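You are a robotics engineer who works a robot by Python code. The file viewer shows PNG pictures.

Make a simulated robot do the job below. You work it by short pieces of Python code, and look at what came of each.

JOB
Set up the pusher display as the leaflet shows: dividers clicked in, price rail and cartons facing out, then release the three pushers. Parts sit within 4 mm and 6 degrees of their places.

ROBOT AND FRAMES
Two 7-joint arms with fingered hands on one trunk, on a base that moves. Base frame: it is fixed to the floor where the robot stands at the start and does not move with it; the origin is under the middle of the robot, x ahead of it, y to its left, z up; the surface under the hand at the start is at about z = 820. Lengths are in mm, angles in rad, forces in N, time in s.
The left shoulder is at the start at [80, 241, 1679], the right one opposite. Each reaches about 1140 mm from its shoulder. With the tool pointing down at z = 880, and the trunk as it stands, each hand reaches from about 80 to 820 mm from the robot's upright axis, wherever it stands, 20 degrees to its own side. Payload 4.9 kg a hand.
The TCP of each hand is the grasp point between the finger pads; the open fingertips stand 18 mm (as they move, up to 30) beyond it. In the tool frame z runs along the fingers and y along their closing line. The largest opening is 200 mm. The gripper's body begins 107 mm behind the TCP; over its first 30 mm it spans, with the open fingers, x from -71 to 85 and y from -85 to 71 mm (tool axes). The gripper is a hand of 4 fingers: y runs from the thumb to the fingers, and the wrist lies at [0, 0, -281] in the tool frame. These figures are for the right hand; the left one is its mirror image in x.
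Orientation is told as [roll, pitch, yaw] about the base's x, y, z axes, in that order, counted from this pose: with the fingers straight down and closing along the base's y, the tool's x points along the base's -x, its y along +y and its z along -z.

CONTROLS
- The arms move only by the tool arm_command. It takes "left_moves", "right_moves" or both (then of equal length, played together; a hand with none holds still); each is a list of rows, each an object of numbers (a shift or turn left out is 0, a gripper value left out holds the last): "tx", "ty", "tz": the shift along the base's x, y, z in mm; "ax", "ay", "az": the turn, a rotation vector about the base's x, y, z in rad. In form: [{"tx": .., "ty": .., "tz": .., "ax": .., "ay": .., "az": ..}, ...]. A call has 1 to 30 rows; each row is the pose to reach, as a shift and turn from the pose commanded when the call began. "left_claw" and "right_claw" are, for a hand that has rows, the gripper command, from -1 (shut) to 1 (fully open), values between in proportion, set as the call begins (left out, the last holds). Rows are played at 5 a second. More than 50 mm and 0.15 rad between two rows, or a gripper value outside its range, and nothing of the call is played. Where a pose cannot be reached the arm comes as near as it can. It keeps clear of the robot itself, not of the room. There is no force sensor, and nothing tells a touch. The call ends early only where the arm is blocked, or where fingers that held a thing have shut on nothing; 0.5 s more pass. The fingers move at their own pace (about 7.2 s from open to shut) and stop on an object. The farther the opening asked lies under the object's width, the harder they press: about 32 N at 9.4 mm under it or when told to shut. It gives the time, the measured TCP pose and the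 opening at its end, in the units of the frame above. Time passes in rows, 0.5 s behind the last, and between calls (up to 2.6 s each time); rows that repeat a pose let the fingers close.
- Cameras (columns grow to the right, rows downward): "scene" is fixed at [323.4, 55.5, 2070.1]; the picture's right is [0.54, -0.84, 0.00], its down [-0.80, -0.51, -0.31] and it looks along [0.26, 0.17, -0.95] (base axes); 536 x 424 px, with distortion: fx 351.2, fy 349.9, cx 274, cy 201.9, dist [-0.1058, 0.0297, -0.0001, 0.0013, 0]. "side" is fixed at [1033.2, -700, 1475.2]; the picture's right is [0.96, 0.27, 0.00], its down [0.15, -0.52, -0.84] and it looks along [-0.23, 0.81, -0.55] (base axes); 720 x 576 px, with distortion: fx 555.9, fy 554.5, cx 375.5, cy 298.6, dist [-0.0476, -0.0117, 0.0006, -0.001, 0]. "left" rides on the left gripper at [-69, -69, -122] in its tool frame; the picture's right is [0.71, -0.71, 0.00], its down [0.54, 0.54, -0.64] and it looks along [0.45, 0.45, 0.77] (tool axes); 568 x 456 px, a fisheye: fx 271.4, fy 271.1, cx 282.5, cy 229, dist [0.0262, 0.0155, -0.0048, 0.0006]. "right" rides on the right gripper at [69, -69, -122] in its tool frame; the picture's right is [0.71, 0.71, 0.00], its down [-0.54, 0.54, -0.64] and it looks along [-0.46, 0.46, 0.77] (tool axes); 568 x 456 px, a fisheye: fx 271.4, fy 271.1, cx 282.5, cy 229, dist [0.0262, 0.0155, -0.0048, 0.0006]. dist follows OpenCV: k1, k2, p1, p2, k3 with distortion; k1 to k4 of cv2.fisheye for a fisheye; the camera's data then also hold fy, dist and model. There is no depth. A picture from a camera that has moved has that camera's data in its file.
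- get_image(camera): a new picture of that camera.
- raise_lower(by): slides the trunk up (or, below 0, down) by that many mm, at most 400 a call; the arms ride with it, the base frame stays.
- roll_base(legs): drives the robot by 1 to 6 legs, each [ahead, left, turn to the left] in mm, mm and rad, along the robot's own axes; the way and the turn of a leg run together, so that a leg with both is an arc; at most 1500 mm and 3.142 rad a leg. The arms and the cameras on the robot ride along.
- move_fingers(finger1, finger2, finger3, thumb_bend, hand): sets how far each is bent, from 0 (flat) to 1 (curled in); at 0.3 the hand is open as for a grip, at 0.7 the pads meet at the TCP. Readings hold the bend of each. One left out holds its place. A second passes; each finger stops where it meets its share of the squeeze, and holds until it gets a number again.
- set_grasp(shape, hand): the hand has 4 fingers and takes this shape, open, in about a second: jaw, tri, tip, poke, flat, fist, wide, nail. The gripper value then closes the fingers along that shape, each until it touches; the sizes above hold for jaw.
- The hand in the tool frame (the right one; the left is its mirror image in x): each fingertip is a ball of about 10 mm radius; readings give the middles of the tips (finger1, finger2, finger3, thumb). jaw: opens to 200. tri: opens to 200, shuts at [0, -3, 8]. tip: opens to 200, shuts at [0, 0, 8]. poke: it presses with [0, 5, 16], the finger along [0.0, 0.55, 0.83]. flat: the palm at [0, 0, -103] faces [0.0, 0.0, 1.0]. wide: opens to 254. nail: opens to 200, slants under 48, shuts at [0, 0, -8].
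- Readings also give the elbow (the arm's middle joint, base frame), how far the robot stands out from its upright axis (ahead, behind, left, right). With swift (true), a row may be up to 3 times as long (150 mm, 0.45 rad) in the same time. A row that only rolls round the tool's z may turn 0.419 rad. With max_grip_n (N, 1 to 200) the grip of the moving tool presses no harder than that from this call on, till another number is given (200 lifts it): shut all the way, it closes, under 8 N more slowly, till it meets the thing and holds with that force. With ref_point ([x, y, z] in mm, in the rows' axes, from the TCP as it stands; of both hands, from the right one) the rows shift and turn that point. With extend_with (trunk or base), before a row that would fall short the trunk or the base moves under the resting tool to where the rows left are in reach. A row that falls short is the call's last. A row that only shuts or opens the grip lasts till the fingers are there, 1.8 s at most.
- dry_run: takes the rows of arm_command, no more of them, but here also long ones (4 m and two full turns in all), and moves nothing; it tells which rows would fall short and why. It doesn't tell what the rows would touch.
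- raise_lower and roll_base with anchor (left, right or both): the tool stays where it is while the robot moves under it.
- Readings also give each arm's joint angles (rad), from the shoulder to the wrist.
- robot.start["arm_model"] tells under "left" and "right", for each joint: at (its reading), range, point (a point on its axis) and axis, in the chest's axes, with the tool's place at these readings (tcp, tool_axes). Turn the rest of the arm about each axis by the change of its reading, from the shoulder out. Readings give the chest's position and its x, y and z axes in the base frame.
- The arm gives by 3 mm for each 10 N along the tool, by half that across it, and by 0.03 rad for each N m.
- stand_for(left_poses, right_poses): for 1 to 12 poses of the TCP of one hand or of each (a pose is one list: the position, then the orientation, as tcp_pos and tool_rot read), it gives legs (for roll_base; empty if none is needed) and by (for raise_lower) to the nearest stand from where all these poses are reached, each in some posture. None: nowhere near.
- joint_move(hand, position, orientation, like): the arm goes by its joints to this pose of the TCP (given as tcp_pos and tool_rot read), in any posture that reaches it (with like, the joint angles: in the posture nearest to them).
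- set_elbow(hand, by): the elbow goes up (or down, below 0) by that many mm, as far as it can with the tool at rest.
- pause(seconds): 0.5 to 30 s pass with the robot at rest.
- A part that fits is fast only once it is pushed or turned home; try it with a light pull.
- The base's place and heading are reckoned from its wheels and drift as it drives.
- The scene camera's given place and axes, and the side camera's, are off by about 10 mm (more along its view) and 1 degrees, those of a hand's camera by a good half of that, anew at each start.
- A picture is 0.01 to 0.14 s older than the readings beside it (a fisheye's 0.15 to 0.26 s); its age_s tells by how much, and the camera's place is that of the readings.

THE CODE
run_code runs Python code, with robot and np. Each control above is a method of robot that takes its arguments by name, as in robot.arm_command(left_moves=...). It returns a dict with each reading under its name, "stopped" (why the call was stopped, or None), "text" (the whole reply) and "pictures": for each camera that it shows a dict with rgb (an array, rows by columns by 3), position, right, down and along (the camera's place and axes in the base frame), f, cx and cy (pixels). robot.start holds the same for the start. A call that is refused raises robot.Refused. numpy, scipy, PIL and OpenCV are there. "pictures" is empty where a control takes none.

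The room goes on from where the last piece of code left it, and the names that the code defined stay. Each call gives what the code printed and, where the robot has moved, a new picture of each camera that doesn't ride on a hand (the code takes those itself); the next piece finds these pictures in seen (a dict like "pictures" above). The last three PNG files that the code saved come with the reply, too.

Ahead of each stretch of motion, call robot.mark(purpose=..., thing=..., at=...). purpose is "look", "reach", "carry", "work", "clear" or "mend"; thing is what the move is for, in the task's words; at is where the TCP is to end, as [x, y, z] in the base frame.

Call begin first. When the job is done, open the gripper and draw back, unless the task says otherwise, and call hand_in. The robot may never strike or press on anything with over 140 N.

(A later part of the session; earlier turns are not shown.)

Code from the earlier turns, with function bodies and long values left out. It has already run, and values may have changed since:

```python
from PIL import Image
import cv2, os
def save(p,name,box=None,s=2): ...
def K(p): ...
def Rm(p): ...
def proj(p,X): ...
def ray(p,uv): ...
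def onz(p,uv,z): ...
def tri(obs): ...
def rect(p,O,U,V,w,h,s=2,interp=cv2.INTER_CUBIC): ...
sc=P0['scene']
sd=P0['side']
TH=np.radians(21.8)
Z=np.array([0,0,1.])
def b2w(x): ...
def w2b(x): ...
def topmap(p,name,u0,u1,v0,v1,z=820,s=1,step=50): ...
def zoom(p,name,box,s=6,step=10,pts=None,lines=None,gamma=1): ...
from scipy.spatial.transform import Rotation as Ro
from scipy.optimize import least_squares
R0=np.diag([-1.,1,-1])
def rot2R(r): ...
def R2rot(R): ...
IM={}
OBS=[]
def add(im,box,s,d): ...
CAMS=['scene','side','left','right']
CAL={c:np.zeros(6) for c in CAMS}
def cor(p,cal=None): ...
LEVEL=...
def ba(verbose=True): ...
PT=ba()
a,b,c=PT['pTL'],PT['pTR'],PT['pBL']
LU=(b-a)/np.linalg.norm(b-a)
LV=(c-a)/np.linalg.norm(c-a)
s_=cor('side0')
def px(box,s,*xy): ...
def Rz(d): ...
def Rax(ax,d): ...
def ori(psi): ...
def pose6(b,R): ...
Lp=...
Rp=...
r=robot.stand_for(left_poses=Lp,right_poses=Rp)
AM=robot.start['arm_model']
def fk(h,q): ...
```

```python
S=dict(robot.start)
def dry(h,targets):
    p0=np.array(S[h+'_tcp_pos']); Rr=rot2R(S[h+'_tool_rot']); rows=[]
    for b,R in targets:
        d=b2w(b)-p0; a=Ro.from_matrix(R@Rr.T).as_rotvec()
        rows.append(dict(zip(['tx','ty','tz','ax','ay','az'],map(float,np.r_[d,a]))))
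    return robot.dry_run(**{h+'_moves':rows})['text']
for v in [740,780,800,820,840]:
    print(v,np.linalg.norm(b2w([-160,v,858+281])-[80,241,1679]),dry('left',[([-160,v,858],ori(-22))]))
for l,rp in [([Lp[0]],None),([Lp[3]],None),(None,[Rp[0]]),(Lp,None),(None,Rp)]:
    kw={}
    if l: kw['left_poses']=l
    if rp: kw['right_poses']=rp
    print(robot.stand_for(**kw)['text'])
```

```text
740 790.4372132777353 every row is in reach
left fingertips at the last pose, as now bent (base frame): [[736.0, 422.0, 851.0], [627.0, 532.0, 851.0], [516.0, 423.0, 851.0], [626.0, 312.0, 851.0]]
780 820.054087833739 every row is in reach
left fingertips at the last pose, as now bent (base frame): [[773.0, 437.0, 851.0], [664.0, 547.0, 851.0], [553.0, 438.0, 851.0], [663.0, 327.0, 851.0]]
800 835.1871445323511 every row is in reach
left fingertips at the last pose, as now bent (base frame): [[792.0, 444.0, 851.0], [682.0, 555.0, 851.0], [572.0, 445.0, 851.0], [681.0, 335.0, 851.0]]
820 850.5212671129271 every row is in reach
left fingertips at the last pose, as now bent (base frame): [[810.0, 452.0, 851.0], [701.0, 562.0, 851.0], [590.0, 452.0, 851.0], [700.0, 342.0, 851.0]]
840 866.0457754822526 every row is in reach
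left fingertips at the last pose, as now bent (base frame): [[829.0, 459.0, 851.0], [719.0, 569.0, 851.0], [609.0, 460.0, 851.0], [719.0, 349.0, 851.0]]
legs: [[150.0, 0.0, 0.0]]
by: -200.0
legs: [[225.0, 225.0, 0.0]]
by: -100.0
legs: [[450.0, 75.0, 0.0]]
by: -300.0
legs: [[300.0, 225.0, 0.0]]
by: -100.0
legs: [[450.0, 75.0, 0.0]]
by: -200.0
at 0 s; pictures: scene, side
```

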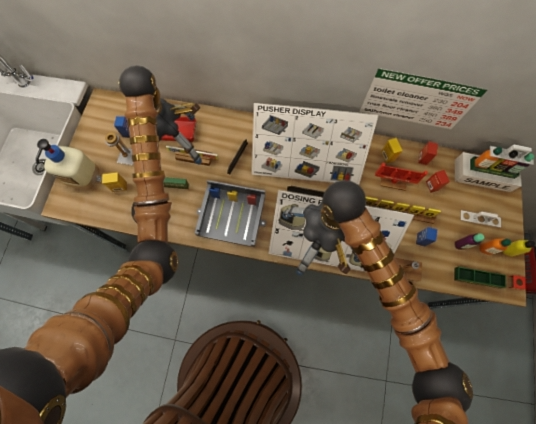

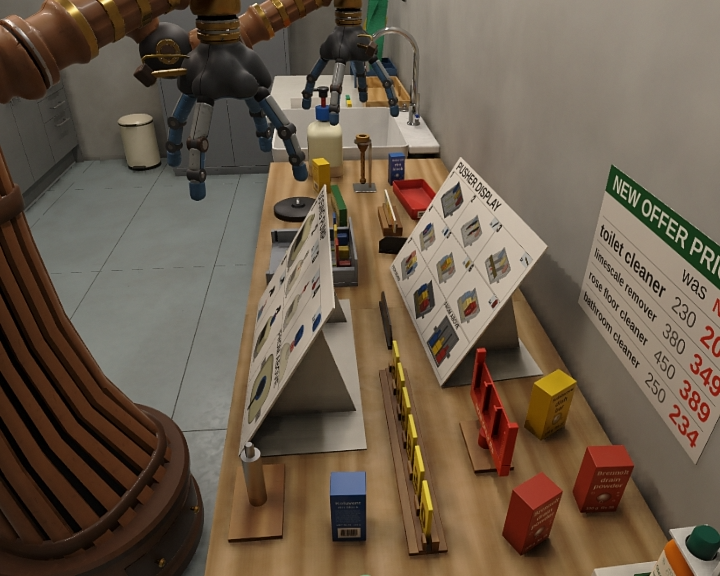

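```python
robot.mark(purpose='reach',thing='dividers',at=[float(x) for x in b2w([-533,887,1144])])
S=robot.roll_base(legs=[[296,6,0.3805]]); print(S['text'])
N=[0]
def snap(*cams):
    N[0]+=1; out=[]
    for c in cams:
        r=robot.get_image(camera=c); n=c+str(N[0])
        IM[n]=dict(r['pictures'][c],cam=c,stand=1,S={k:v for k,v in S.items() if k not in('pictures','text')}); out.append(n)
    print('snap',out); return out
n=snap('left','right','side','scene')
save(IM[n[0]],'a.png'); save(IM[n[1]],'b.png')
```

```text
clock: 3.3
left_tcp_pos: [619.4, 829.2, 1142.3]
left_tool_rot: [-0.003, 0.004, 0.395]
left_gripper_width: 200.0
left_shape: jaw
left_bend: [0.3, 0.3, 0.3, 0.3]
left_fingertips: [[-109.6, 0.2, 8.2], [-0.3, 110.0, 8.1], [109.8, -0.1, 7.6], [-0.8, -109.7, 8.1]]
left_joint angles: [0.393, 0.44, 0.265, 1.581, -0.122, -2.004, 0.885]
left_elbow: [424.5, 481.7, 1292.3]
right_tcp_pos: [815.0, 331.1, 1180.0]
right_tool_rot: [-0.003, 0.005, 0.394]
right_gripper_width: 199.9
right_shape: jaw
right_bend: [0.3, 0.3, 0.3, 0.3]
right_fingertips: [[108.0, -0.3, 7.2], [0.3, 109.5, 8.0], [-109.0, -0.3, 7.7], [-0.4, -109.6, 7.9]]
right_joint angles: [0.339, 0.754, -1.288, 1.749, 0.763, -1.894, -0.424]
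right_elbow: [770.6, -75.2, 1364.5]
trunk travel left (down, up): [-697.0, 143.0]
robot x, y, heading: [289.2, 61.6, 0.4]
stands out: [719.0, 300.0, 704.0, 383.0]
chest position: [298.8, 65.3, 1679.5]
chest axes: [[0.9232, 0.3843, -0.005], [-0.3843, 0.9232, -0.0016], [0.004, 0.0034, 1.0]]
snap ['left1', 'right1', 'side1', 'scene1']
at 3 s; pictures: scene, side, a.png, b.png
```

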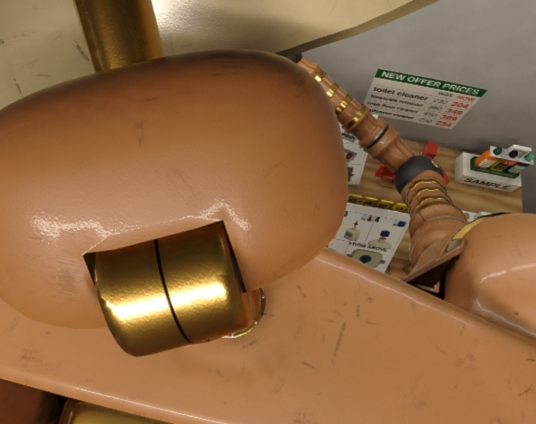

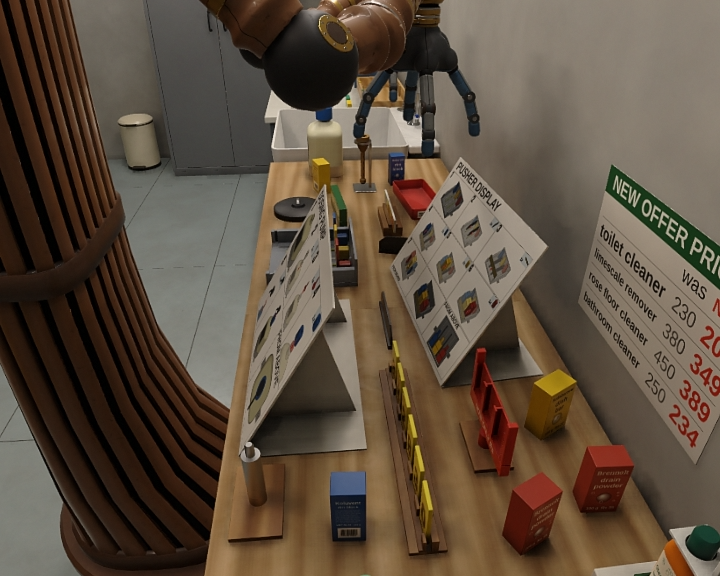

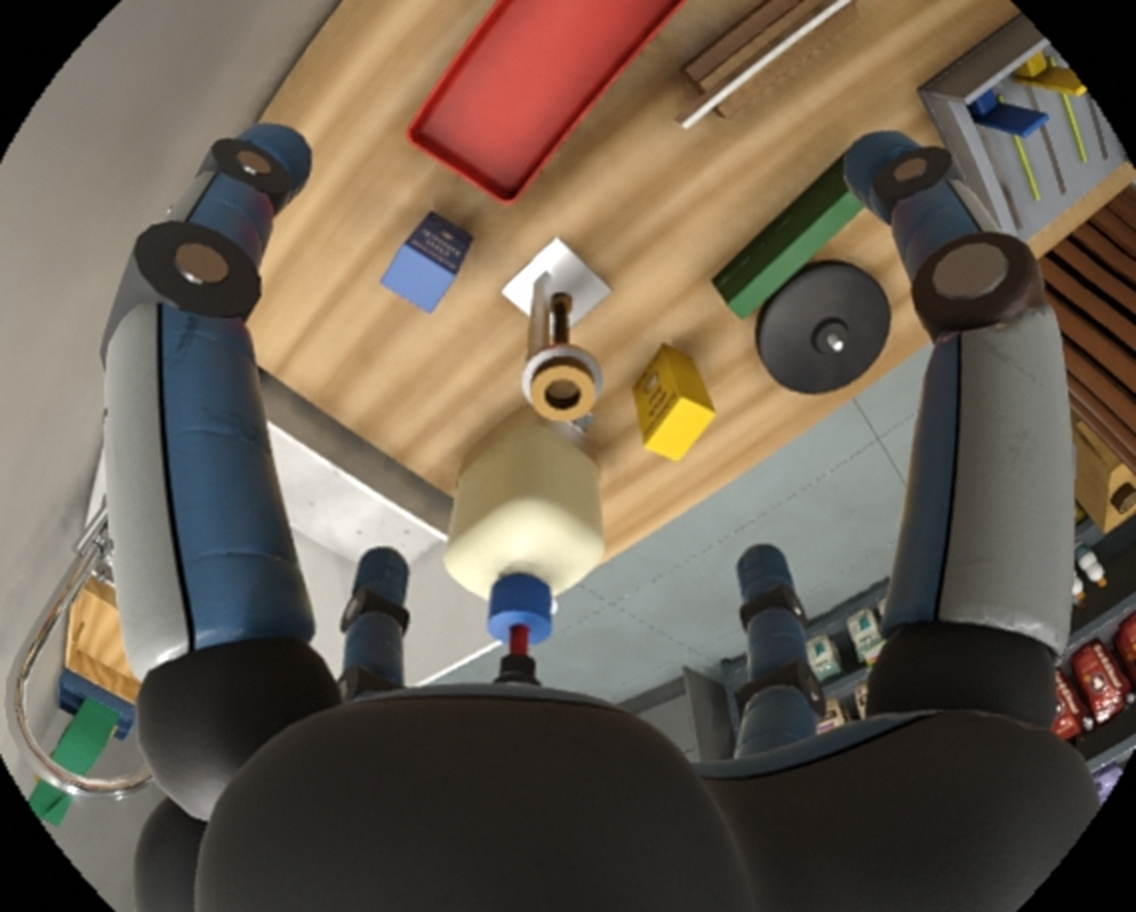

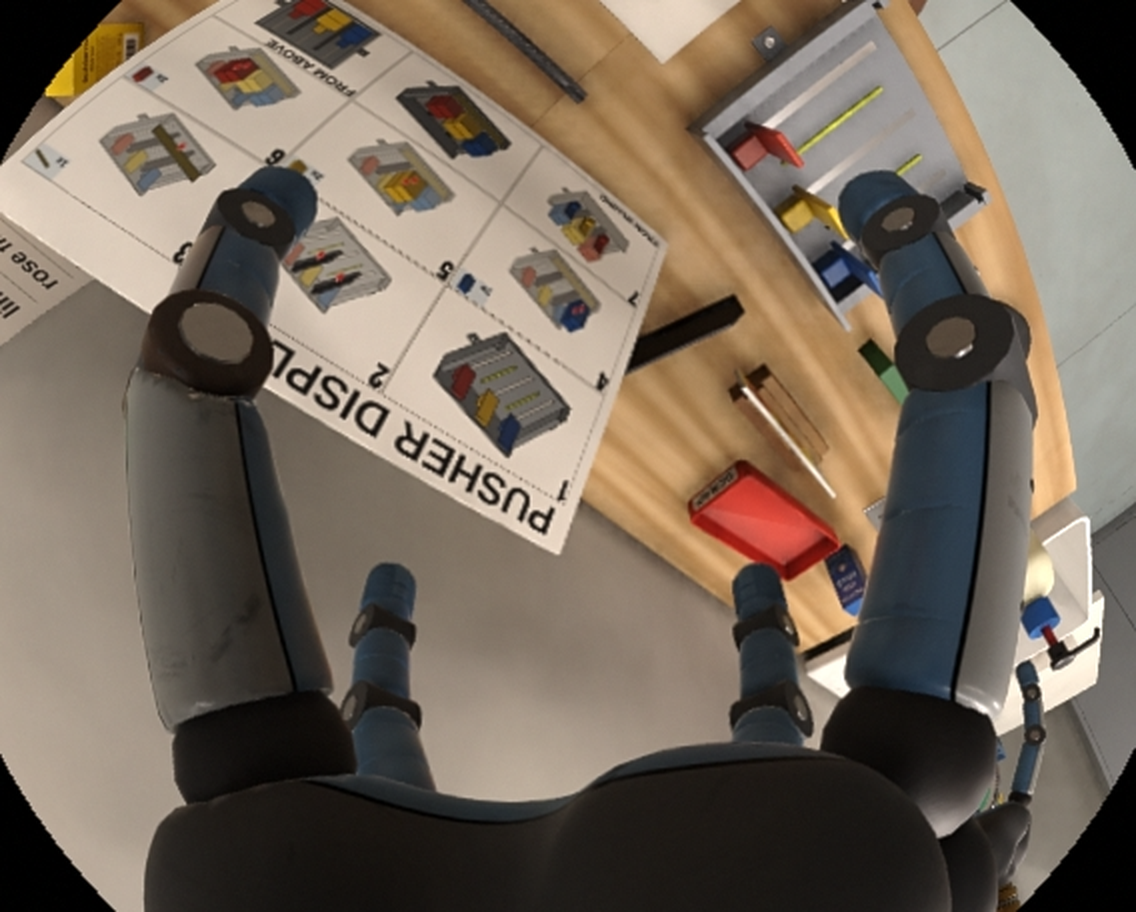

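```python
Image.fromarray(rect(cor('right1'),PT['pTL'],LU,LV,420,300,3.7)).save('a.png')
zoom(IM['right1'],'b.png',(300,0,520,260),6,gamma=.7)
zoom(IM['left1'],'c.png',(180,0,568,250),4,gamma=.9)
```

```text
at 3 s; pictures: a.png, b.png, c.png
```

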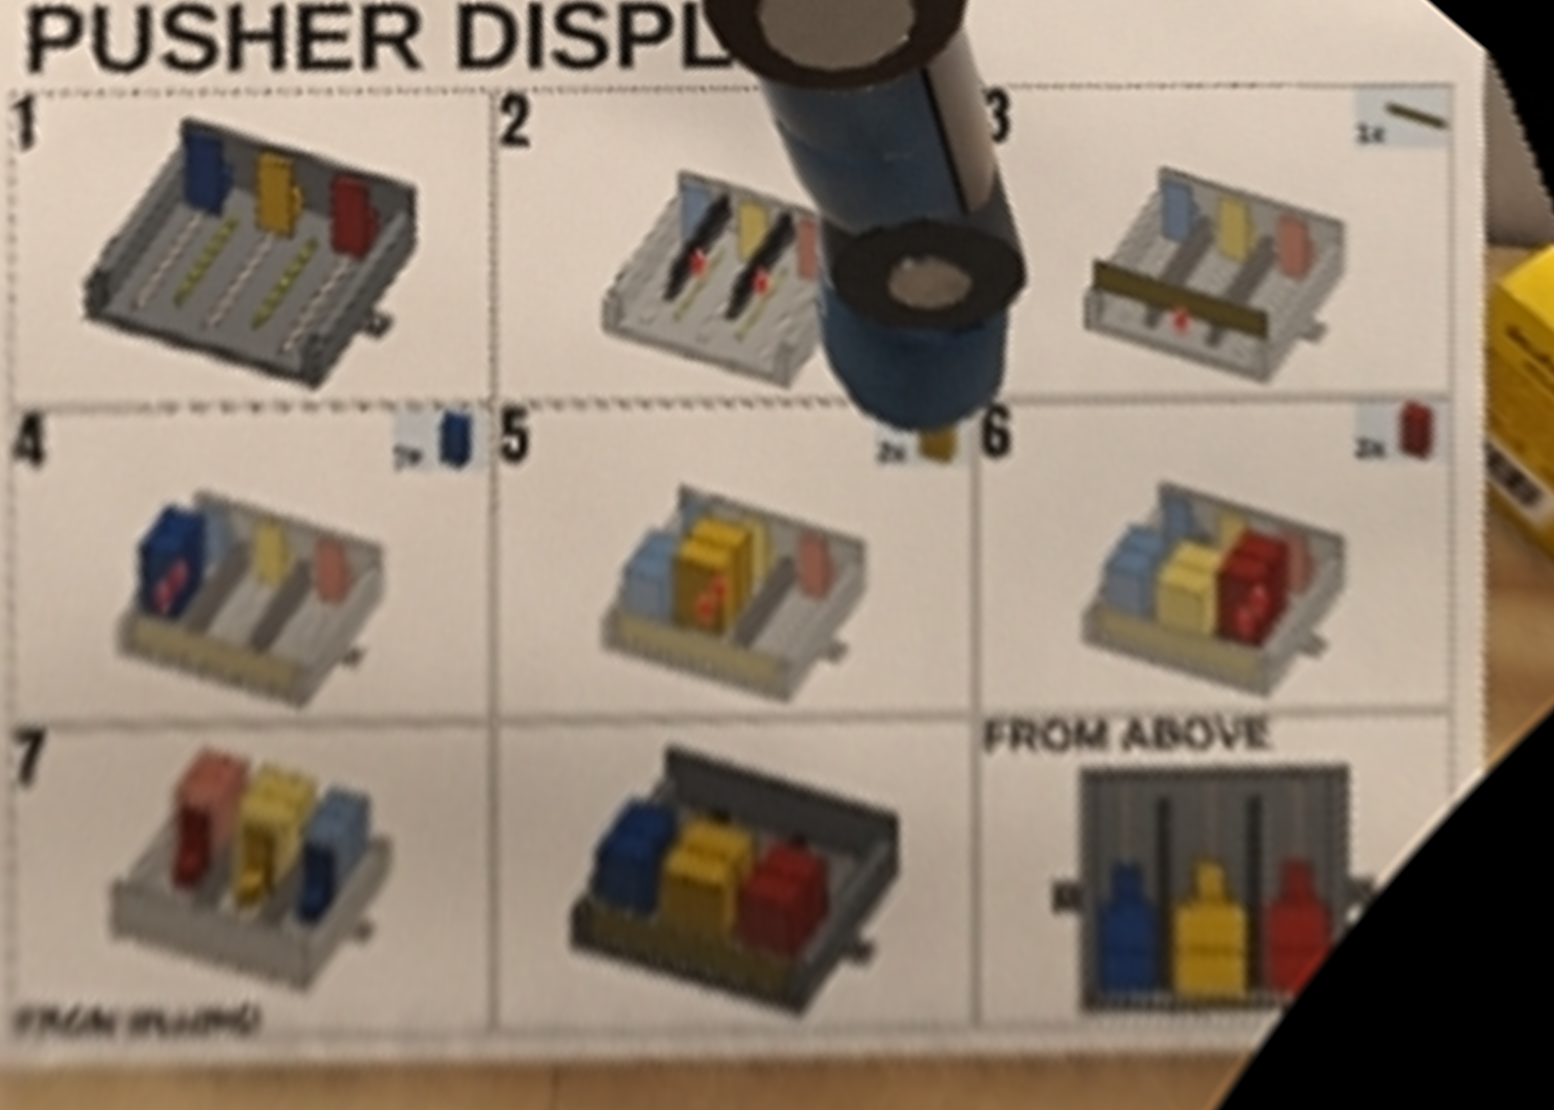

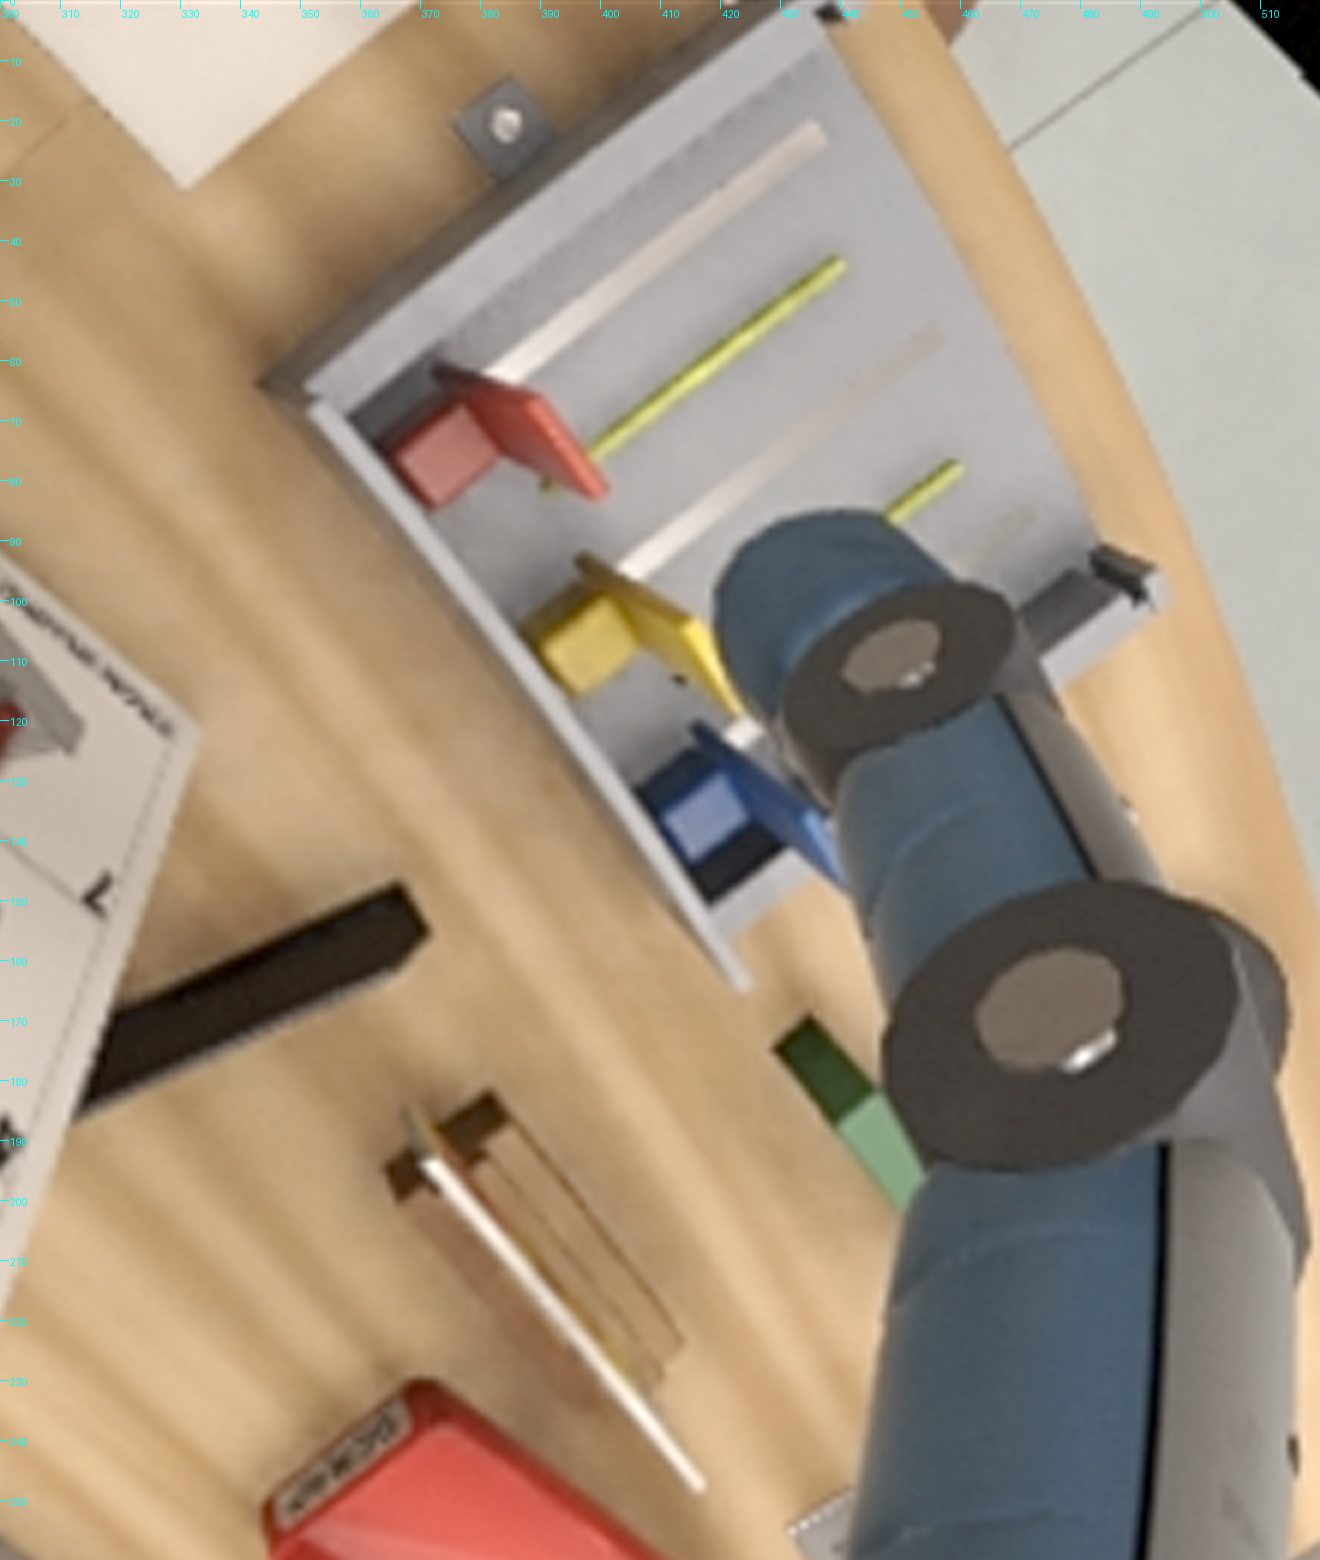

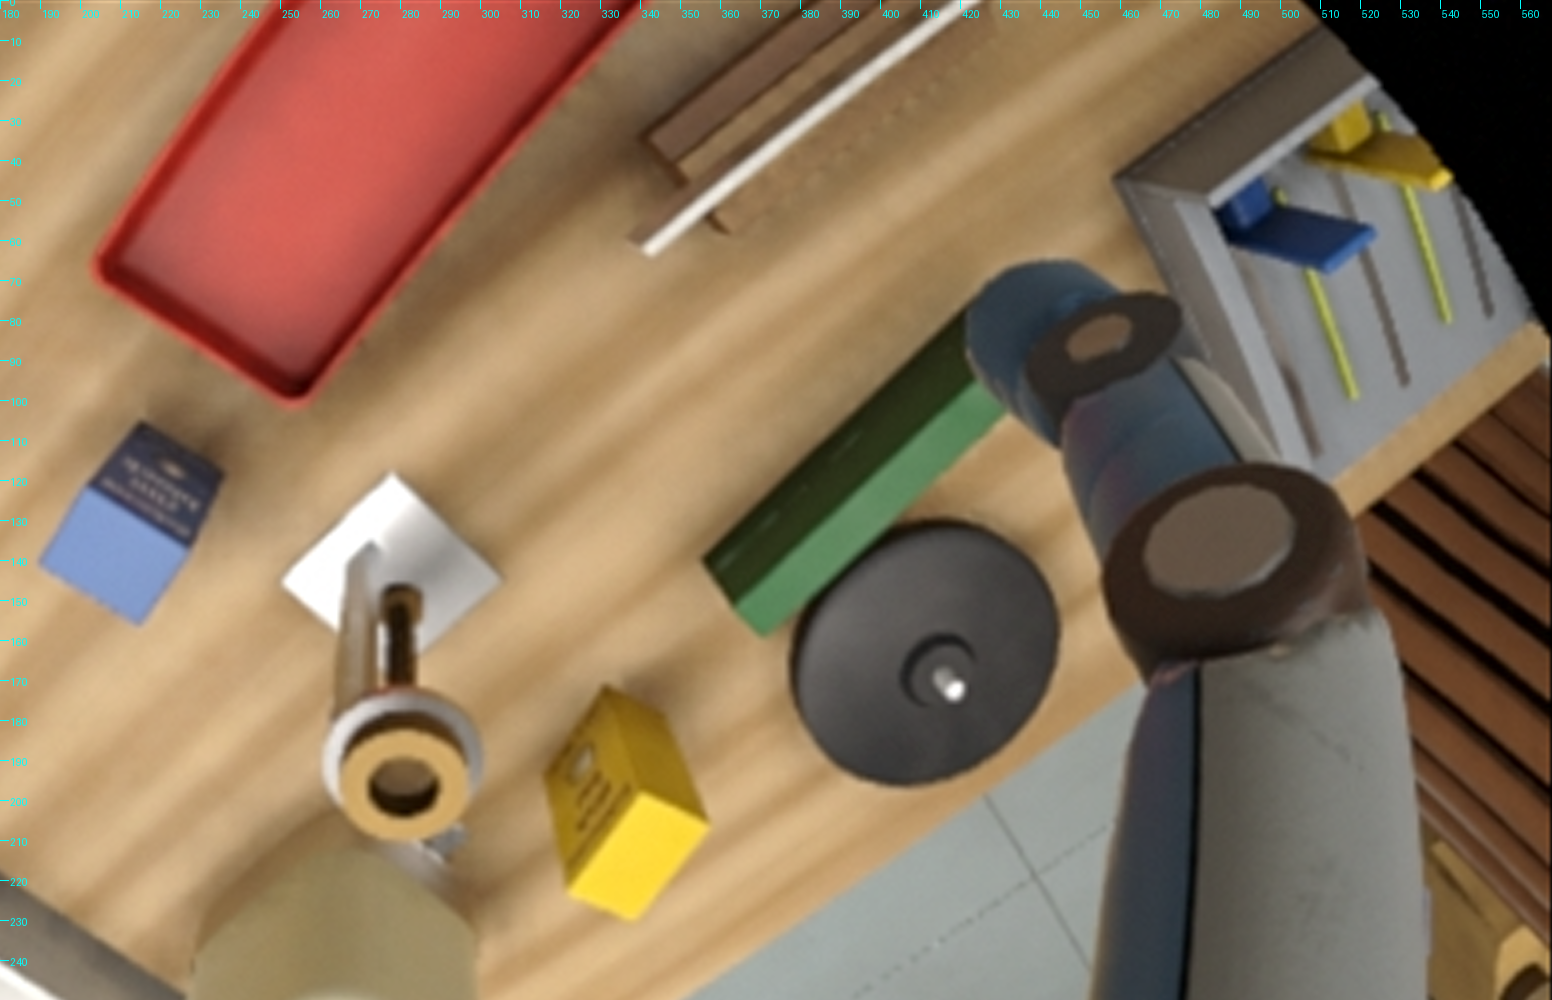

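```python
add('right1',(300,0),6,dict(sr=(821,130),sy=(937,336),r2f=(845,262),r1f=(961,466),bwl=(744,988),bwr=(312,405),boltr=(507,124),pBL=(205,730),railR=(427,1159),railL=(703,1490),gFR=(873,1094),gBR=(838,1124),pr=(568,447),plBR=(789,1532),slotl=(1138,595),AfB=(402,881),Ach1=(431,933),Ach2=(394,972),tyBR=(256,383)))
add('left1',(180,0),4,dict(railL=(645,251),b1a=(139,627),b1b=(37,565),b1c=(86,487),b1d=(189,549),plBR=(392,471),plFR=(504,579),y1a=(633,921),y1b=(566,893),y1c=(642,793),y1d=(711,826),y1cB=(606,684),dpin=(954,690),bwl=(1210,200),r1f=(1355,400),r2f=(1449,323),r1b=(1278,189),sy=(1406,386),sr=(1491,317),sb=(1317,456),pb=(1350,251),tyBL=(1113,179)))
add('scene0',(150,90),8,dict(boltr=(900,1061),AfB=(636,672)))
add('side0',(255,140),7,dict(AfB=(866,785),Ach1=(866,708),Ach2=(910,674),tyBR=(718,1018)))
add('right0',(320,130),7,dict(AfB=(330,863)))
add('left0',(290,0),7,dict(tyBL=(118,368)))
zoom(IM['right1'],'a.png',(0,0,340,290),4.4,gamma=.8)
zoom(IM['side1'],'b.png',(340,0,500,170),7,gamma=.7)
```

```text
at 3 s; pictures: a.png, b.png
```

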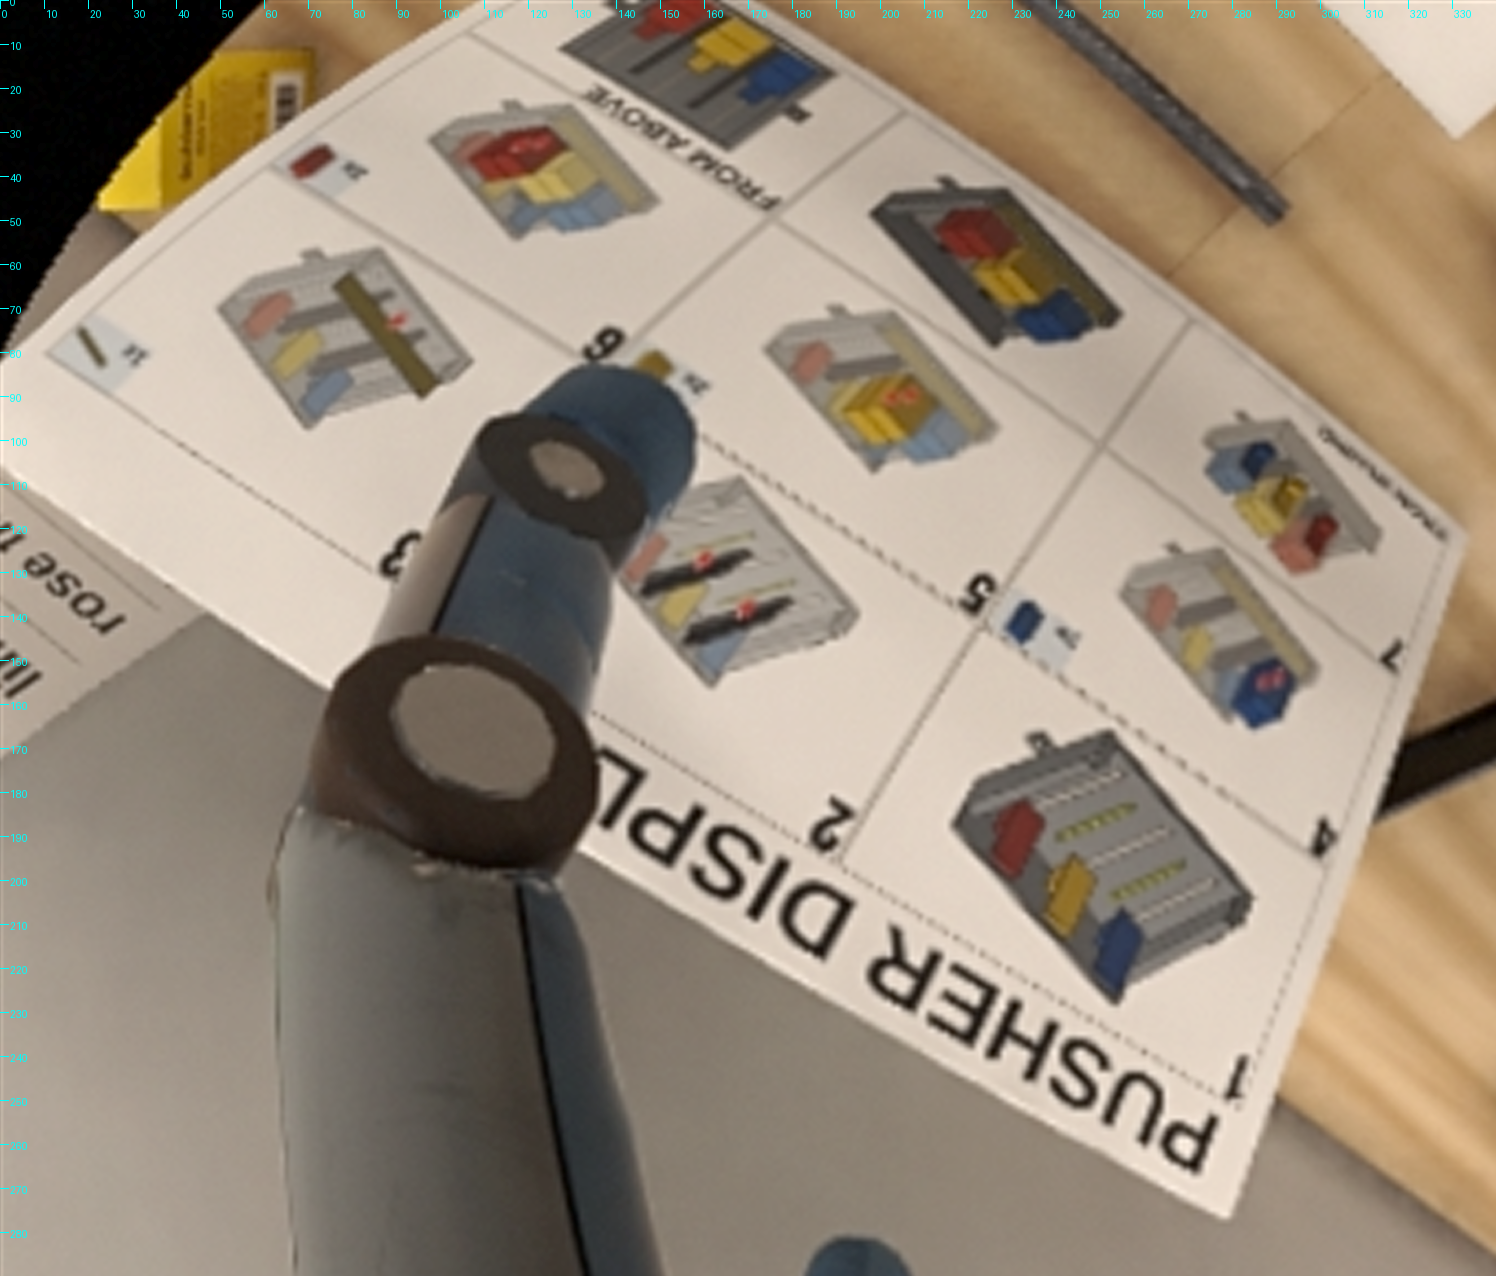

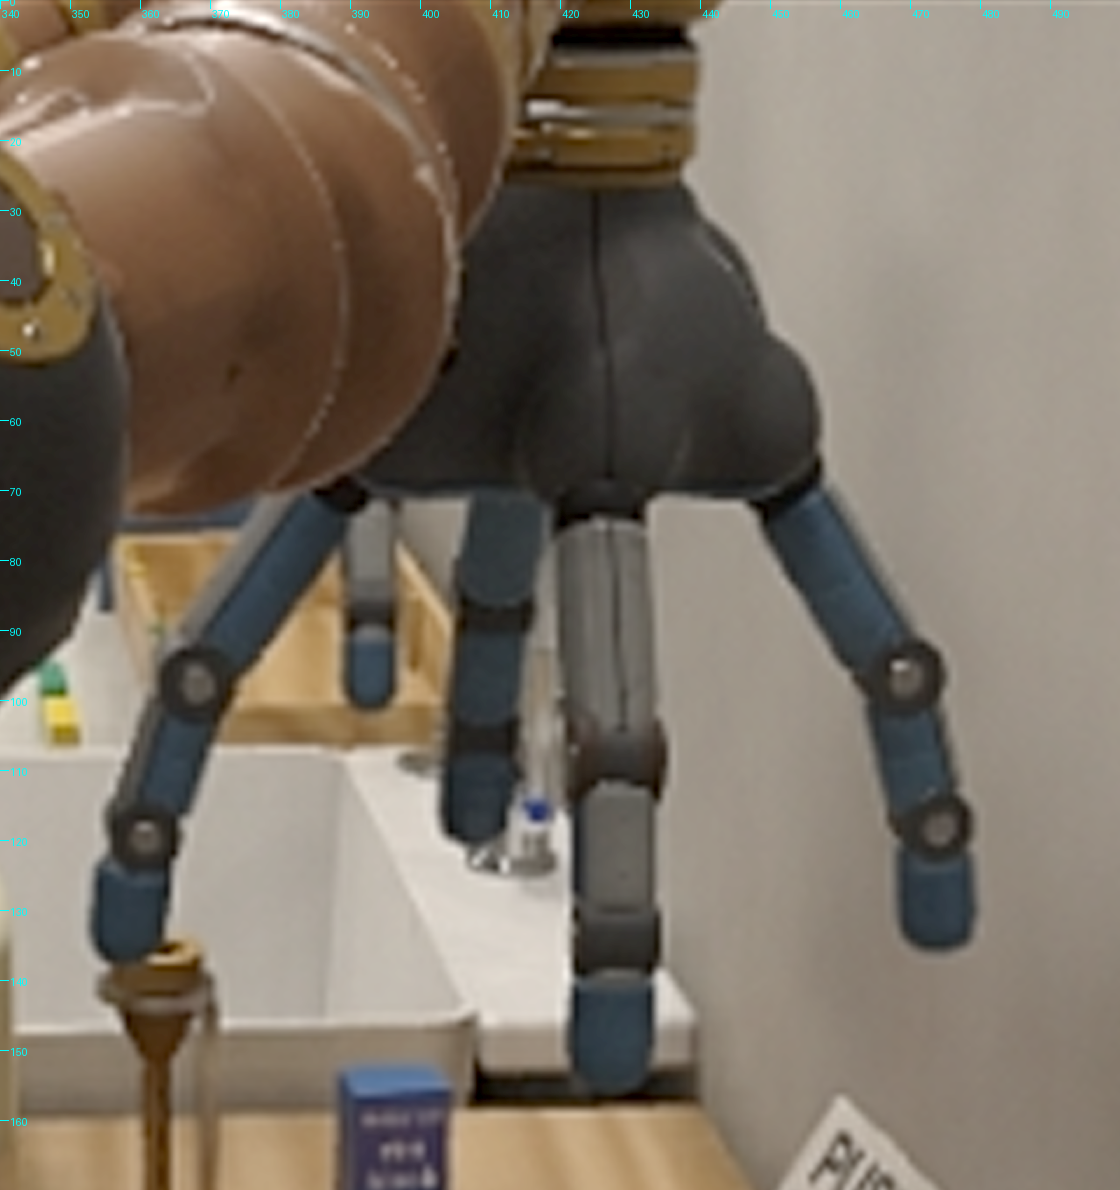

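```python
add('right1',(0,0),4.4,dict(pTL=(1229,1219),g11=(994,614),g12=(1103,448),g22=(772,221),g13=(1193,317),g23=(905,112),g31=(272,165),g30=(45,354),g32=(467,32),y2c=(98,208)))
add('side0',(370,140),5.5,dict(g11=(441,497),g12=(311,682),g22=(413,877),g13=(194,862),g23=(284,1066),g30=(893,657),g32=(547,1113)))
def toolpt(St,h,x): return np.array(St[h+'_tcp_pos'])+rot2R(St[h+'_tool_rot'])@np.array(x)
FIX=[]  # (image, stand, world point as read, uv)
for i,xy in zip([0,3,2,1],[(316,797),(435,958),(951,865),(776,727)]): FIX.append(('side0',0,toolpt(robot.start,'right',robot.start['right_fingertips'][i]),px((110,0),5,xy)[0]))
for i,xy in zip([0,3,2,1],[(128,925),(611,1055),(936,912),(474,812)]): FIX.append(('side0',1,toolpt(S,'right',S['right_fingertips'][i]),px((340,0),7,xy)[0]))
ODO=np.zeros(3); JIT={}
def odo(X,o): return X@Rz(np.degrees(o[2])).T+[o[0],o[1],0]
def cor(p,cal=None,o=None,jit=None):
    nm=None
    if isinstance(p,str): nm=p; p=IM[p]
    x=(CAL if cal is None else cal)[p['cam']]+(JIT if jit is None else jit).get(nm,0)
    if 'Rn' not in p:
        u_,_,v_=np.linalg.svd(Rm(p)); p['Rn']=u_@v_
    R=p['Rn']
    q=dict(p); pos=p['position']+x[:3]@R
    R2=cv2.Rodrigues(x[3:].copy())[0].T@R
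    if p['stand']==0 and p['cam'] in('left','right'):
        o=ODO if o is None else o
        pos=odo(pos,o); R2=R2@Rz(np.degrees(o[2])).T
    q['position']=pos; q['right'],q['down'],q['along']=R2
    return q
import scipy.sparse as sp
def ba(show=(),thr=1.2):
    cnt={}
    for _,k,_ in OBS: cnt[k]=cnt.get(k,0)+1
    names=sorted(k for k in cnt if cnt[k]>1); idx={n:i for i,n in enumerate(names)}
    C={i:cor(i) for i in {o[0] for o in OBS}}
    by={}
    for i,k,uv in OBS: by.setdefault(k,[]).append((i,uv))
    X=np.array([tri([(C[i],uv) for i,uv in by[n]])[0] for n in names])
    g={}
    for i,k,uv in OBS:
        if k in idx: g.setdefault(i,[]).append((idx[k],uv))
    g={i:(np.array([a for a,_ in l]),np.array([b for _,b in l])) for i,l in g.items()}
    hs=[i for i in g if IM[i]['cam'] in('left','right')]
    sig=np.r_[[8,8,15,.015,.015,.015]*2,[4,4,6,.008,.008,.008]*2,[6,6,.01],[.4,.4,.4,.0015,.0015,.0015]*len(hs)]
    c=np.r_[np.concatenate([CAL[k] for k in CAMS]),ODO,np.concatenate([JIT.get(i,np.zeros(6)) for i in hs])]/sig
    def unpack(c):
        x=c*sig; return {k:x[6*j:6*j+6] for j,k in enumerate(CAMS)},x[24:27],{i:x[27+6*j:33+6*j] for j,i in enumerate(hs)}
    pid=np.concatenate([np.repeat(a,2) for a,_ in g.values()])
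    def res1(c,X):
        cal,o,jit=unpack(c)
        r=[((proj(cor(i,cal,o,jit),X[a])-b)/.4).ravel() for i,(a,b) in g.items()]
        r+=[(proj(cor(i,cal,o,jit),odo(W,o) if st==0 else W)[0]-uv)/.8 for i,st,W,uv in FIX]
        return np.concatenate(r)
    A=[];bb=[]
    for l,z,sz in LEVEL:
        ii=[3*idx[k]+2 for k in l]
        for j in ii:
            a=np.zeros(X.size); a[ii]=-1/len(ii); a[j]+=1; A.append(a/.3); bb.append(0)
        if z: a=np.zeros(X.size); a[ii]=1/len(ii); A.append(a/sz); bb.append(z/sz)
    A=np.array(A); bb=np.array(bb); nc=len(c)
    for it in range(8):
        r=res1(c,X); J=np.zeros((len(r),nc+X.size))
        for j in range(27):
            d=c.copy(); d[j]+=1e-3; J[:,j]=(res1(d,X)-r)/1e-3
        iid=np.concatenate([np.full(2*len(a),hs.index(i) if i in hs else -1) for i,(a,_) in g.items()]); m=np.nonzero(iid>=0)[0]
        for j in range(6):
            d=c.copy(); d[27+j::6]+=1e-2; J[m,27+6*iid[m]+j]=((res1(d,X)-r)/1e-2)[m]
        for j in range(3):
            d=X.copy(); d[:,j]+=1e-2; J[np.arange(len(pid)),nc+3*pid+j]=((res1(c,d)-r)/1e-2)[:len(pid)]
        w=1/(1+(r/2.5)**2); Js=sp.csr_matrix(J*np.sqrt(w)[:,None])
        H=(Js.T@Js).toarray(); gg=J.T@(w*r)
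        H[:nc,:nc]+=np.eye(nc); gg[:nc]+=c; H[nc:,nc:]+=A.T@A+1e-6*np.eye(X.size); gg[nc:]+=A.T@(A@X.ravel()-bb)
        dx=-np.linalg.solve(H,gg); c+=dx[:nc]; X+=dx[nc:].reshape(-1,3)
    sd_=np.sqrt(np.diag(np.linalg.inv(H)))
    cal,o,jit=unpack(c); CAL.update(cal); ODO[:]=o; JIT.update(jit)
    for j,k in enumerate(CAMS): print(k,CAL[k][:3],np.degrees(CAL[k][3:]).round(2).tolist(),'+-',(sd_[:nc]*sig)[6*j:6*j+3])
    print('odo',ODO[:2],round(np.degrees(ODO[2]),2),'median px',np.median(abs(r))*.4)
    C={i:cor(i) for i in g}
    for n in names:
        e=[(i,round(float(np.linalg.norm(proj(C[i],X[idx[n]])[0]-uv)),1)) for i,uv in by[n]]; e=[t for t in e if t[1]>thr]
        if n in show or (e and n[0]!='_') or (show=='all' and n[0]!='_'): print(n,w2b(X[idx[n]]),'+-',sd_[nc+3*idx[n]:nc+3*idx[n]+3],e)
    return dict(zip(names,X))
PT=ba(['r1f','r1b','r2f','r2b','sb','slotl','slotr','AfB','Ach1','Ach2','pTL','pBL','dTL','railL','railR','tFL','b2a','r1c'])
```

```text
scene [ -1.9 -10.1   0.9] [0.71, 0.97, -0.9] +- [3.5 3.2 4.1]
side [ 4.1 -7.8 18.3] [-0.09, -0.14, -0.82] +- [3.3 1.5 4.1]
left [-4.1  2.   0.4] [0.16, 0.56, 0.42] +- [2.1 1.9 1.7]
right [ 0.6 -1.5 -4. ] [0.08, -0.48, -0.03] +- [1.5 0.9 1.2]
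odo [3.6 1.5] 0.63 median px 0.12929006147849975
Ach1 [-189.   832.3  848.7] +- [1.4 2.2 2.2] []
Ach2 [-183.2  847.6  864.3] +- [1.3 2.2 2.2] []
AfB [-182.1  831.1  822.1] +- [1.3 1.8 1.9] []
b2a [554.4 698.1 914.7] +- [2.  2.6 1.3] []
dTL [  23.9  705.2 1083.9] +- [1.2 1.7 0.9] []
g11 [ 32.2 946.8 982. ] +- [1.1 1.5 1.4] [('side0', 2.3)]
gBR [-325.5  760.2  875.9] +- [1.6 2.  1.8] [('left0', 1.4)]
pBL [-98.7 847.2 826.4] +- [1.1 1.7 2. ] []
pTL [-114.2  995.4 1084. ] +- [1.1 1.8 0.9] []
r1b [-177.9  722.8  838.1] +- [1.4 1.6 1.6] []
r1c [ 580.1 1083.   915.6] +- [2.4 2.9 1.9] []
r1f [-176.4  605.8  838. ] +- [1.6 1.7 1.6] []
r2b [-104.8  724.8  838. ] +- [1.5 1.8 1.7] []
r2f [-102.2  606.7  838. ] +- [1.5 1.7 1.6] []
railL [-438.1  873.1  882.4] +- [1.8 2.2 1.4] []
railR [-234.6  875.8  882.3] +- [1.3 1.7 1.5] []
sb [-206.1  587.7  833.4] +- [1.7 1.8 1.7] []
slotl [-234.4  580.9  864.4] +- [1.8 1.8 1.6] []
slotr [-36.6 585.6 864.4] +- [1.6 1.9 1.7] []
tFL [-859.7  523.7  821.7] +- [3.6 3.8 1.6] []
at 3 s; pictures: none, as the robot has not moved
```

```python
from scipy.spatial.transform import Slerp
from scipy.ndimage import gaussian_filter1d
def meas(h,St=None):
    St=St or S; return w2b(St[h+'_tcp_pos']),rot2R(St[h+'_tool_rot'])
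CMD={h:meas(h) for h in('left','right')}
def path(h,wps,v=42,w=.13,rnd=.7,start=None,nmin=2):
    p0,R_=start or CMD[h]
    ps=[np.array(p0,float)]; Rs=[R_]
    for p,R in wps: ps.append(np.array(p,float)); Rs.append(Rs[-1] if R is None else R)
    ps=np.array(ps); rr=Ro.from_matrix(np.array(Rs))
    dt=np.maximum(np.maximum(np.linalg.norm(np.diff(ps,axis=0),axis=1)/v,(rr[1:]*rr[:-1].inv()).magnitude()/w),1e-3)
    T=np.r_[0,np.cumsum(dt)]; t=np.linspace(0,T[-1],600)
    Pp=np.stack([np.interp(t,T,ps[:,j]) for j in range(3)],1); Q=Slerp(T,rr)(t).as_quat()
    for i in range(1,len(Q)):
        if Q[i]@Q[i-1]<0: Q[i]*=-1
    Y=np.c_[Pp,Q]
    if rnd and len(wps)>1:
        Y=gaussian_filter1d(np.r_[2*Y[0]-Y[:0:-1],Y,2*Y[-1]-Y[-2::-1]],min(rnd/(t[1]),140),axis=0)[599:1199]
    n=max(nmin,int(np.ceil(T[-1]+1.5)))
    sp_=np.minimum(1,np.minimum(np.arange(n)+.9,n-np.arange(n)-.1)/2.2); s=np.cumsum(sp_)/sp_.sum()*T[-1]
    Y=np.stack([np.interp(s,t,Y[:,j]) for j in range(7)],1)
    return [(y[:3],Ro.from_quat(y[3:]).as_matrix()) for y in Y]
def rows(h,pl):
    p0,R_=CMD[h]
    return [dict(zip(['tx','ty','tz','ax','ay','az'],map(float,np.r_[b2w(p-p0),Ro.from_matrix(R@R_.T).as_rotvec()]))) for p,R in pl]
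def claw(mm): return float(np.clip(mm/100-1,-1,1))
def status(h):
    p,R=meas(h); e=np.degrees(w2b(Ro.from_matrix(R@CMD[h][1].T).as_rotvec()))
    print(h,'tcp',p,'err',p-CMD[h][0],'roterr',e.round(2).tolist(),'w',S[h+'_gripper_width'],'elbow',w2b(S[h+'_elbow']),'q',S[h+'_joint angles'],'\n  tips',S[h+'_fingertips'],'bend',S[h+'_bend'],'chest z',S['chest position'][2],'t',S['clock'])
def play(pls,op=None,**kw):
    global S
    n=max(len(x) for x in pls.values()); pls={h:list(x)+[x[-1]]*(n-len(x)) for h,x in pls.items()}
    for i in range(0,n,30):
        a=dict(kw)
        for h,pl in pls.items():
            a[h+'_moves']=rows(h,pl[i:i+30])
            if op and h in op and i==0: a[h+'_claw']=claw(op[h])
        S=robot.arm_command(**a)
        for h,pl in pls.items(): CMD[h]=pl[i:i+30][-1]
        if S['stopped']:
            print('STOPPED',S['text'])
            for h in pls: CMD[h]=meas(h)
            raise RuntimeError('stopped')
    for h in pls: status(h)
def go(h,wps,op=None,v=42,w=.13,rnd=.7,nmin=2,**kw): play({h:path(h,wps,v,w,rnd,nmin=nmin)},None if op is None else {h:op},**kw)
def grip(h,op,n=1,**kw): play({h:[CMD[h]]*n},{h:op},**kw)
# obstacles as oriented boxes in bench axes: centre, axes (rows), half sizes
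OB={}
def box(n,c,hs,yaw=0): OB[n]=(np.array(c,float),Rz(yaw).T,np.array(hs,float))
def plate(n,a,b,c):
    a,b,c=w2b(a),w2b(b),w2b(c); x=b-a; y=c-a; ex=x/np.linalg.norm(x); ez=np.cross(x,y); ez/=np.linalg.norm(ez)
    OB[n]=(a+x/2+y/2,np.array([ex,np.cross(ez,ex),ez]),np.array([np.linalg.norm(x)/2+2,np.linalg.norm(y)/2+2,4]))
plate('leafP',PT['pTL'],PT['pTR'],PT['pBL']); plate('leafD',PT['dTL'],PT['dTR'],PT['dBL'])
box('leafDsup',[232,705,930],[110,40,110]); box('wall',[0,1170,1200],[2000,50,800],.7); box('bench',[50,824,800],[920,295,21],.7)
box('backwall',[-136,765,855],[108,4,35],.7); box('wallL',[-237,668,843],[7,97,22],.7); box('wallR',[-35,671,843],[7,97,22],.7)
for k in('pb','py','pr'): q=w2b(PT[k]); box(k,[q[0],q[1],874],[18,3,41],.7)
box('rail',[-336,874,860],[102,3,23],.7); box('railstand',[-336,874,832],[74,26,14],.7); box('green',[-410,743,848],[88,10,28],5)
box('funnel',[-603,828,905],[30,35,90]); box('bottle',[-765,718,920],[68,55,105]); box('pump',[-765,705,1060],[28,50,70]); box('bin',[-480,985,838],[105,55,18],6)
box('redstand',[452,922,880],[105,16,62],.7); box('pin',[520,596,878],[14,14,58]); box('sample',[830,1035,900],[130,55,150]); box('bottles',[810,705,900],[120,25,85]); box('tiles',[440,812,860],[175,8,40])
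def carton(n,ks):
    q=w2b([PT[k] for k in ks]); c=q.mean(0); d=(q[1]-q[0]+q[2]-q[3])/2; e=(q[3]-q[0]+q[2]-q[1])/2
    if np.linalg.norm(d)<np.linalg.norm(e): d,e=e,d
    yaw=np.degrees(np.arctan2(d[1],d[0])); box(n,[c[0],c[1],868],[np.linalg.norm(d)/2,np.linalg.norm(e)/2,47],yaw); print(n,c,np.linalg.norm(d).round(1),np.linalg.norm(e).round(1),'long axis',round(yaw,1))
for n,ks in dict(b1='b1a b1b b1c b1d',b2='b2a b2b b2c b2d',y1='y1a y1b y1c y1d',y2='y2a y2b y2c y2d',r2='r2a r2b_ r2c r2d',r1='r1aB r1b_ r1c r1d').items(): carton(n,ks.split())
def handpts(h,op,side=(146,146)):
    m=1 if h=='right' else -1; L=[]
    for nm,d,r in[('f1',(m,0),side[0]),('f2',(0,1),op/2+10),('f3',(-m,0),side[1]),('th',(0,-1),op/2+10)]:
        d=np.array([*d,0.]); L.append(('lobe',d*48+[0,0,-120],23))
        zt=-112+np.sqrt(max(110**2-(r-55)**2,1))+22
        for t in np.linspace(0,1,8): L.append((nm,d*(52+(r-52)*t)+[0,0,-112+(zt-20+112)*t],12))
        L.append((nm+'tip',d*r+[0,0,zt],10))
    L+=[('body',[0,0,-140],42)]+[('neck',[0,0,z],36) for z in(-175,-200,-230)]+[('wrist',[0,0,-281],52),('cam',[75*m,-75,-132],23),('cam',[55*m,-55,-145],18)]
    return [l[0] for l in L],np.array([l[1] for l in L],float),np.array([l[2] for l in L],float)
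def clear(h,pl,op=40,side=(146,146),skip=(),load=None,lim=30):
    best={}
    for i,(p,R) in enumerate(pl):
        nm,c,r=handpts(h,op[i] if np.ndim(op) else op,side)
        if load is not None: nm=nm+['load']*len(load); c=np.r_[c,load]; r=np.r_[r,np.zeros(len(load))]
        W=p+w2b(c@R.T)
        for k,(oc,A,hs) in OB.items():
            if k in skip: continue
            q=abs((W-oc)@A.T)-hs; d=np.linalg.norm(np.maximum(q,0),axis=1)+np.minimum(q.max(1),0)-r; j=d.argmin()
            if d[j]<best.get(k,(lim,))[0]: best[k]=(round(float(d[j])),nm[j],i)
    print('clear',len(pl),best)
def check(h,pl):
    st=max(1,int(np.ceil(len(pl)/30))); q=pl[::-1][::st][::-1]
    print(robot.dry_run(**{h+'_moves':rows(h,q)})['text'].split('\n'+h+' fingertips')[0])
def lean(psi,tilt):  # wrist leans towards the tool's +x side for tilt>0, about the closing line
    R=ori(psi); return Rax(R[:,1],-tilt)@R
for t in(0,8,12):
    R=lean(-14.7,t); print(t,w2b(R[:,2]*100)); clear('right',[(np.array([-166,907,z]),R) for z in(852,900,950)],40)
RA=lean(-14.7,10)
pl=path('right',[([-150,850,1170],RA),([-180,885,1050],RA),([-170,895,950],RA)])
clear('right',pl,np.maximum(40,200-5.5*np.arange(len(pl)))); check('right',pl)
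```

```text
b1 [-637.1  928.7  914.7] 42.1 34.7 long axis 98.9
b2 [573.  718.5 914.7] 42.9 34.6 long axis 86.4
y1 [-589.6  696.5  915.3] 57.2 35.1 long axis 18.8
y2 [ 416.1 1038.2  915.3] 57.2 34.5 long axis 119.8
r2 [603.9 947.  913.6] 49.0 34.8 long axis 116.6
r1 [ 561.5 1059.3  891.9] 68.0 57.2 long axis 86.1
0 [   0.    0. -100.]
clear 3 {'leafP': (5, 'th', 0), 'bench': (4, 'f2tip', 0), 'backwall': (-12, 'f1tip', 0), 'wallL': (22, 'f1tip', 0), 'pb': (26, 'f1', 0)}
8 [  3.5  13.5 -99. ]
clear 3 {'leafP': (10, 'th', 0), 'bench': (4, 'f2tip', 0), 'backwall': (-13, 'f1tip', 0), 'wallL': (17, 'f1tip', 0), 'pb': (21, 'f1', 0)}
12 [  5.3  20.1 -97.8]
clear 3 {'leafP': (13, 'th', 0), 'bench': (4, 'f2tip', 0), 'backwall': (-13, 'f1tip', 0), 'wallL': (15, 'f1', 0), 'pb': (19, 'f1', 0)}
clear 11 {'leafP': (15, 'thtip', 10)}
every row is in reach
at 3 s; pictures: scene, side
```

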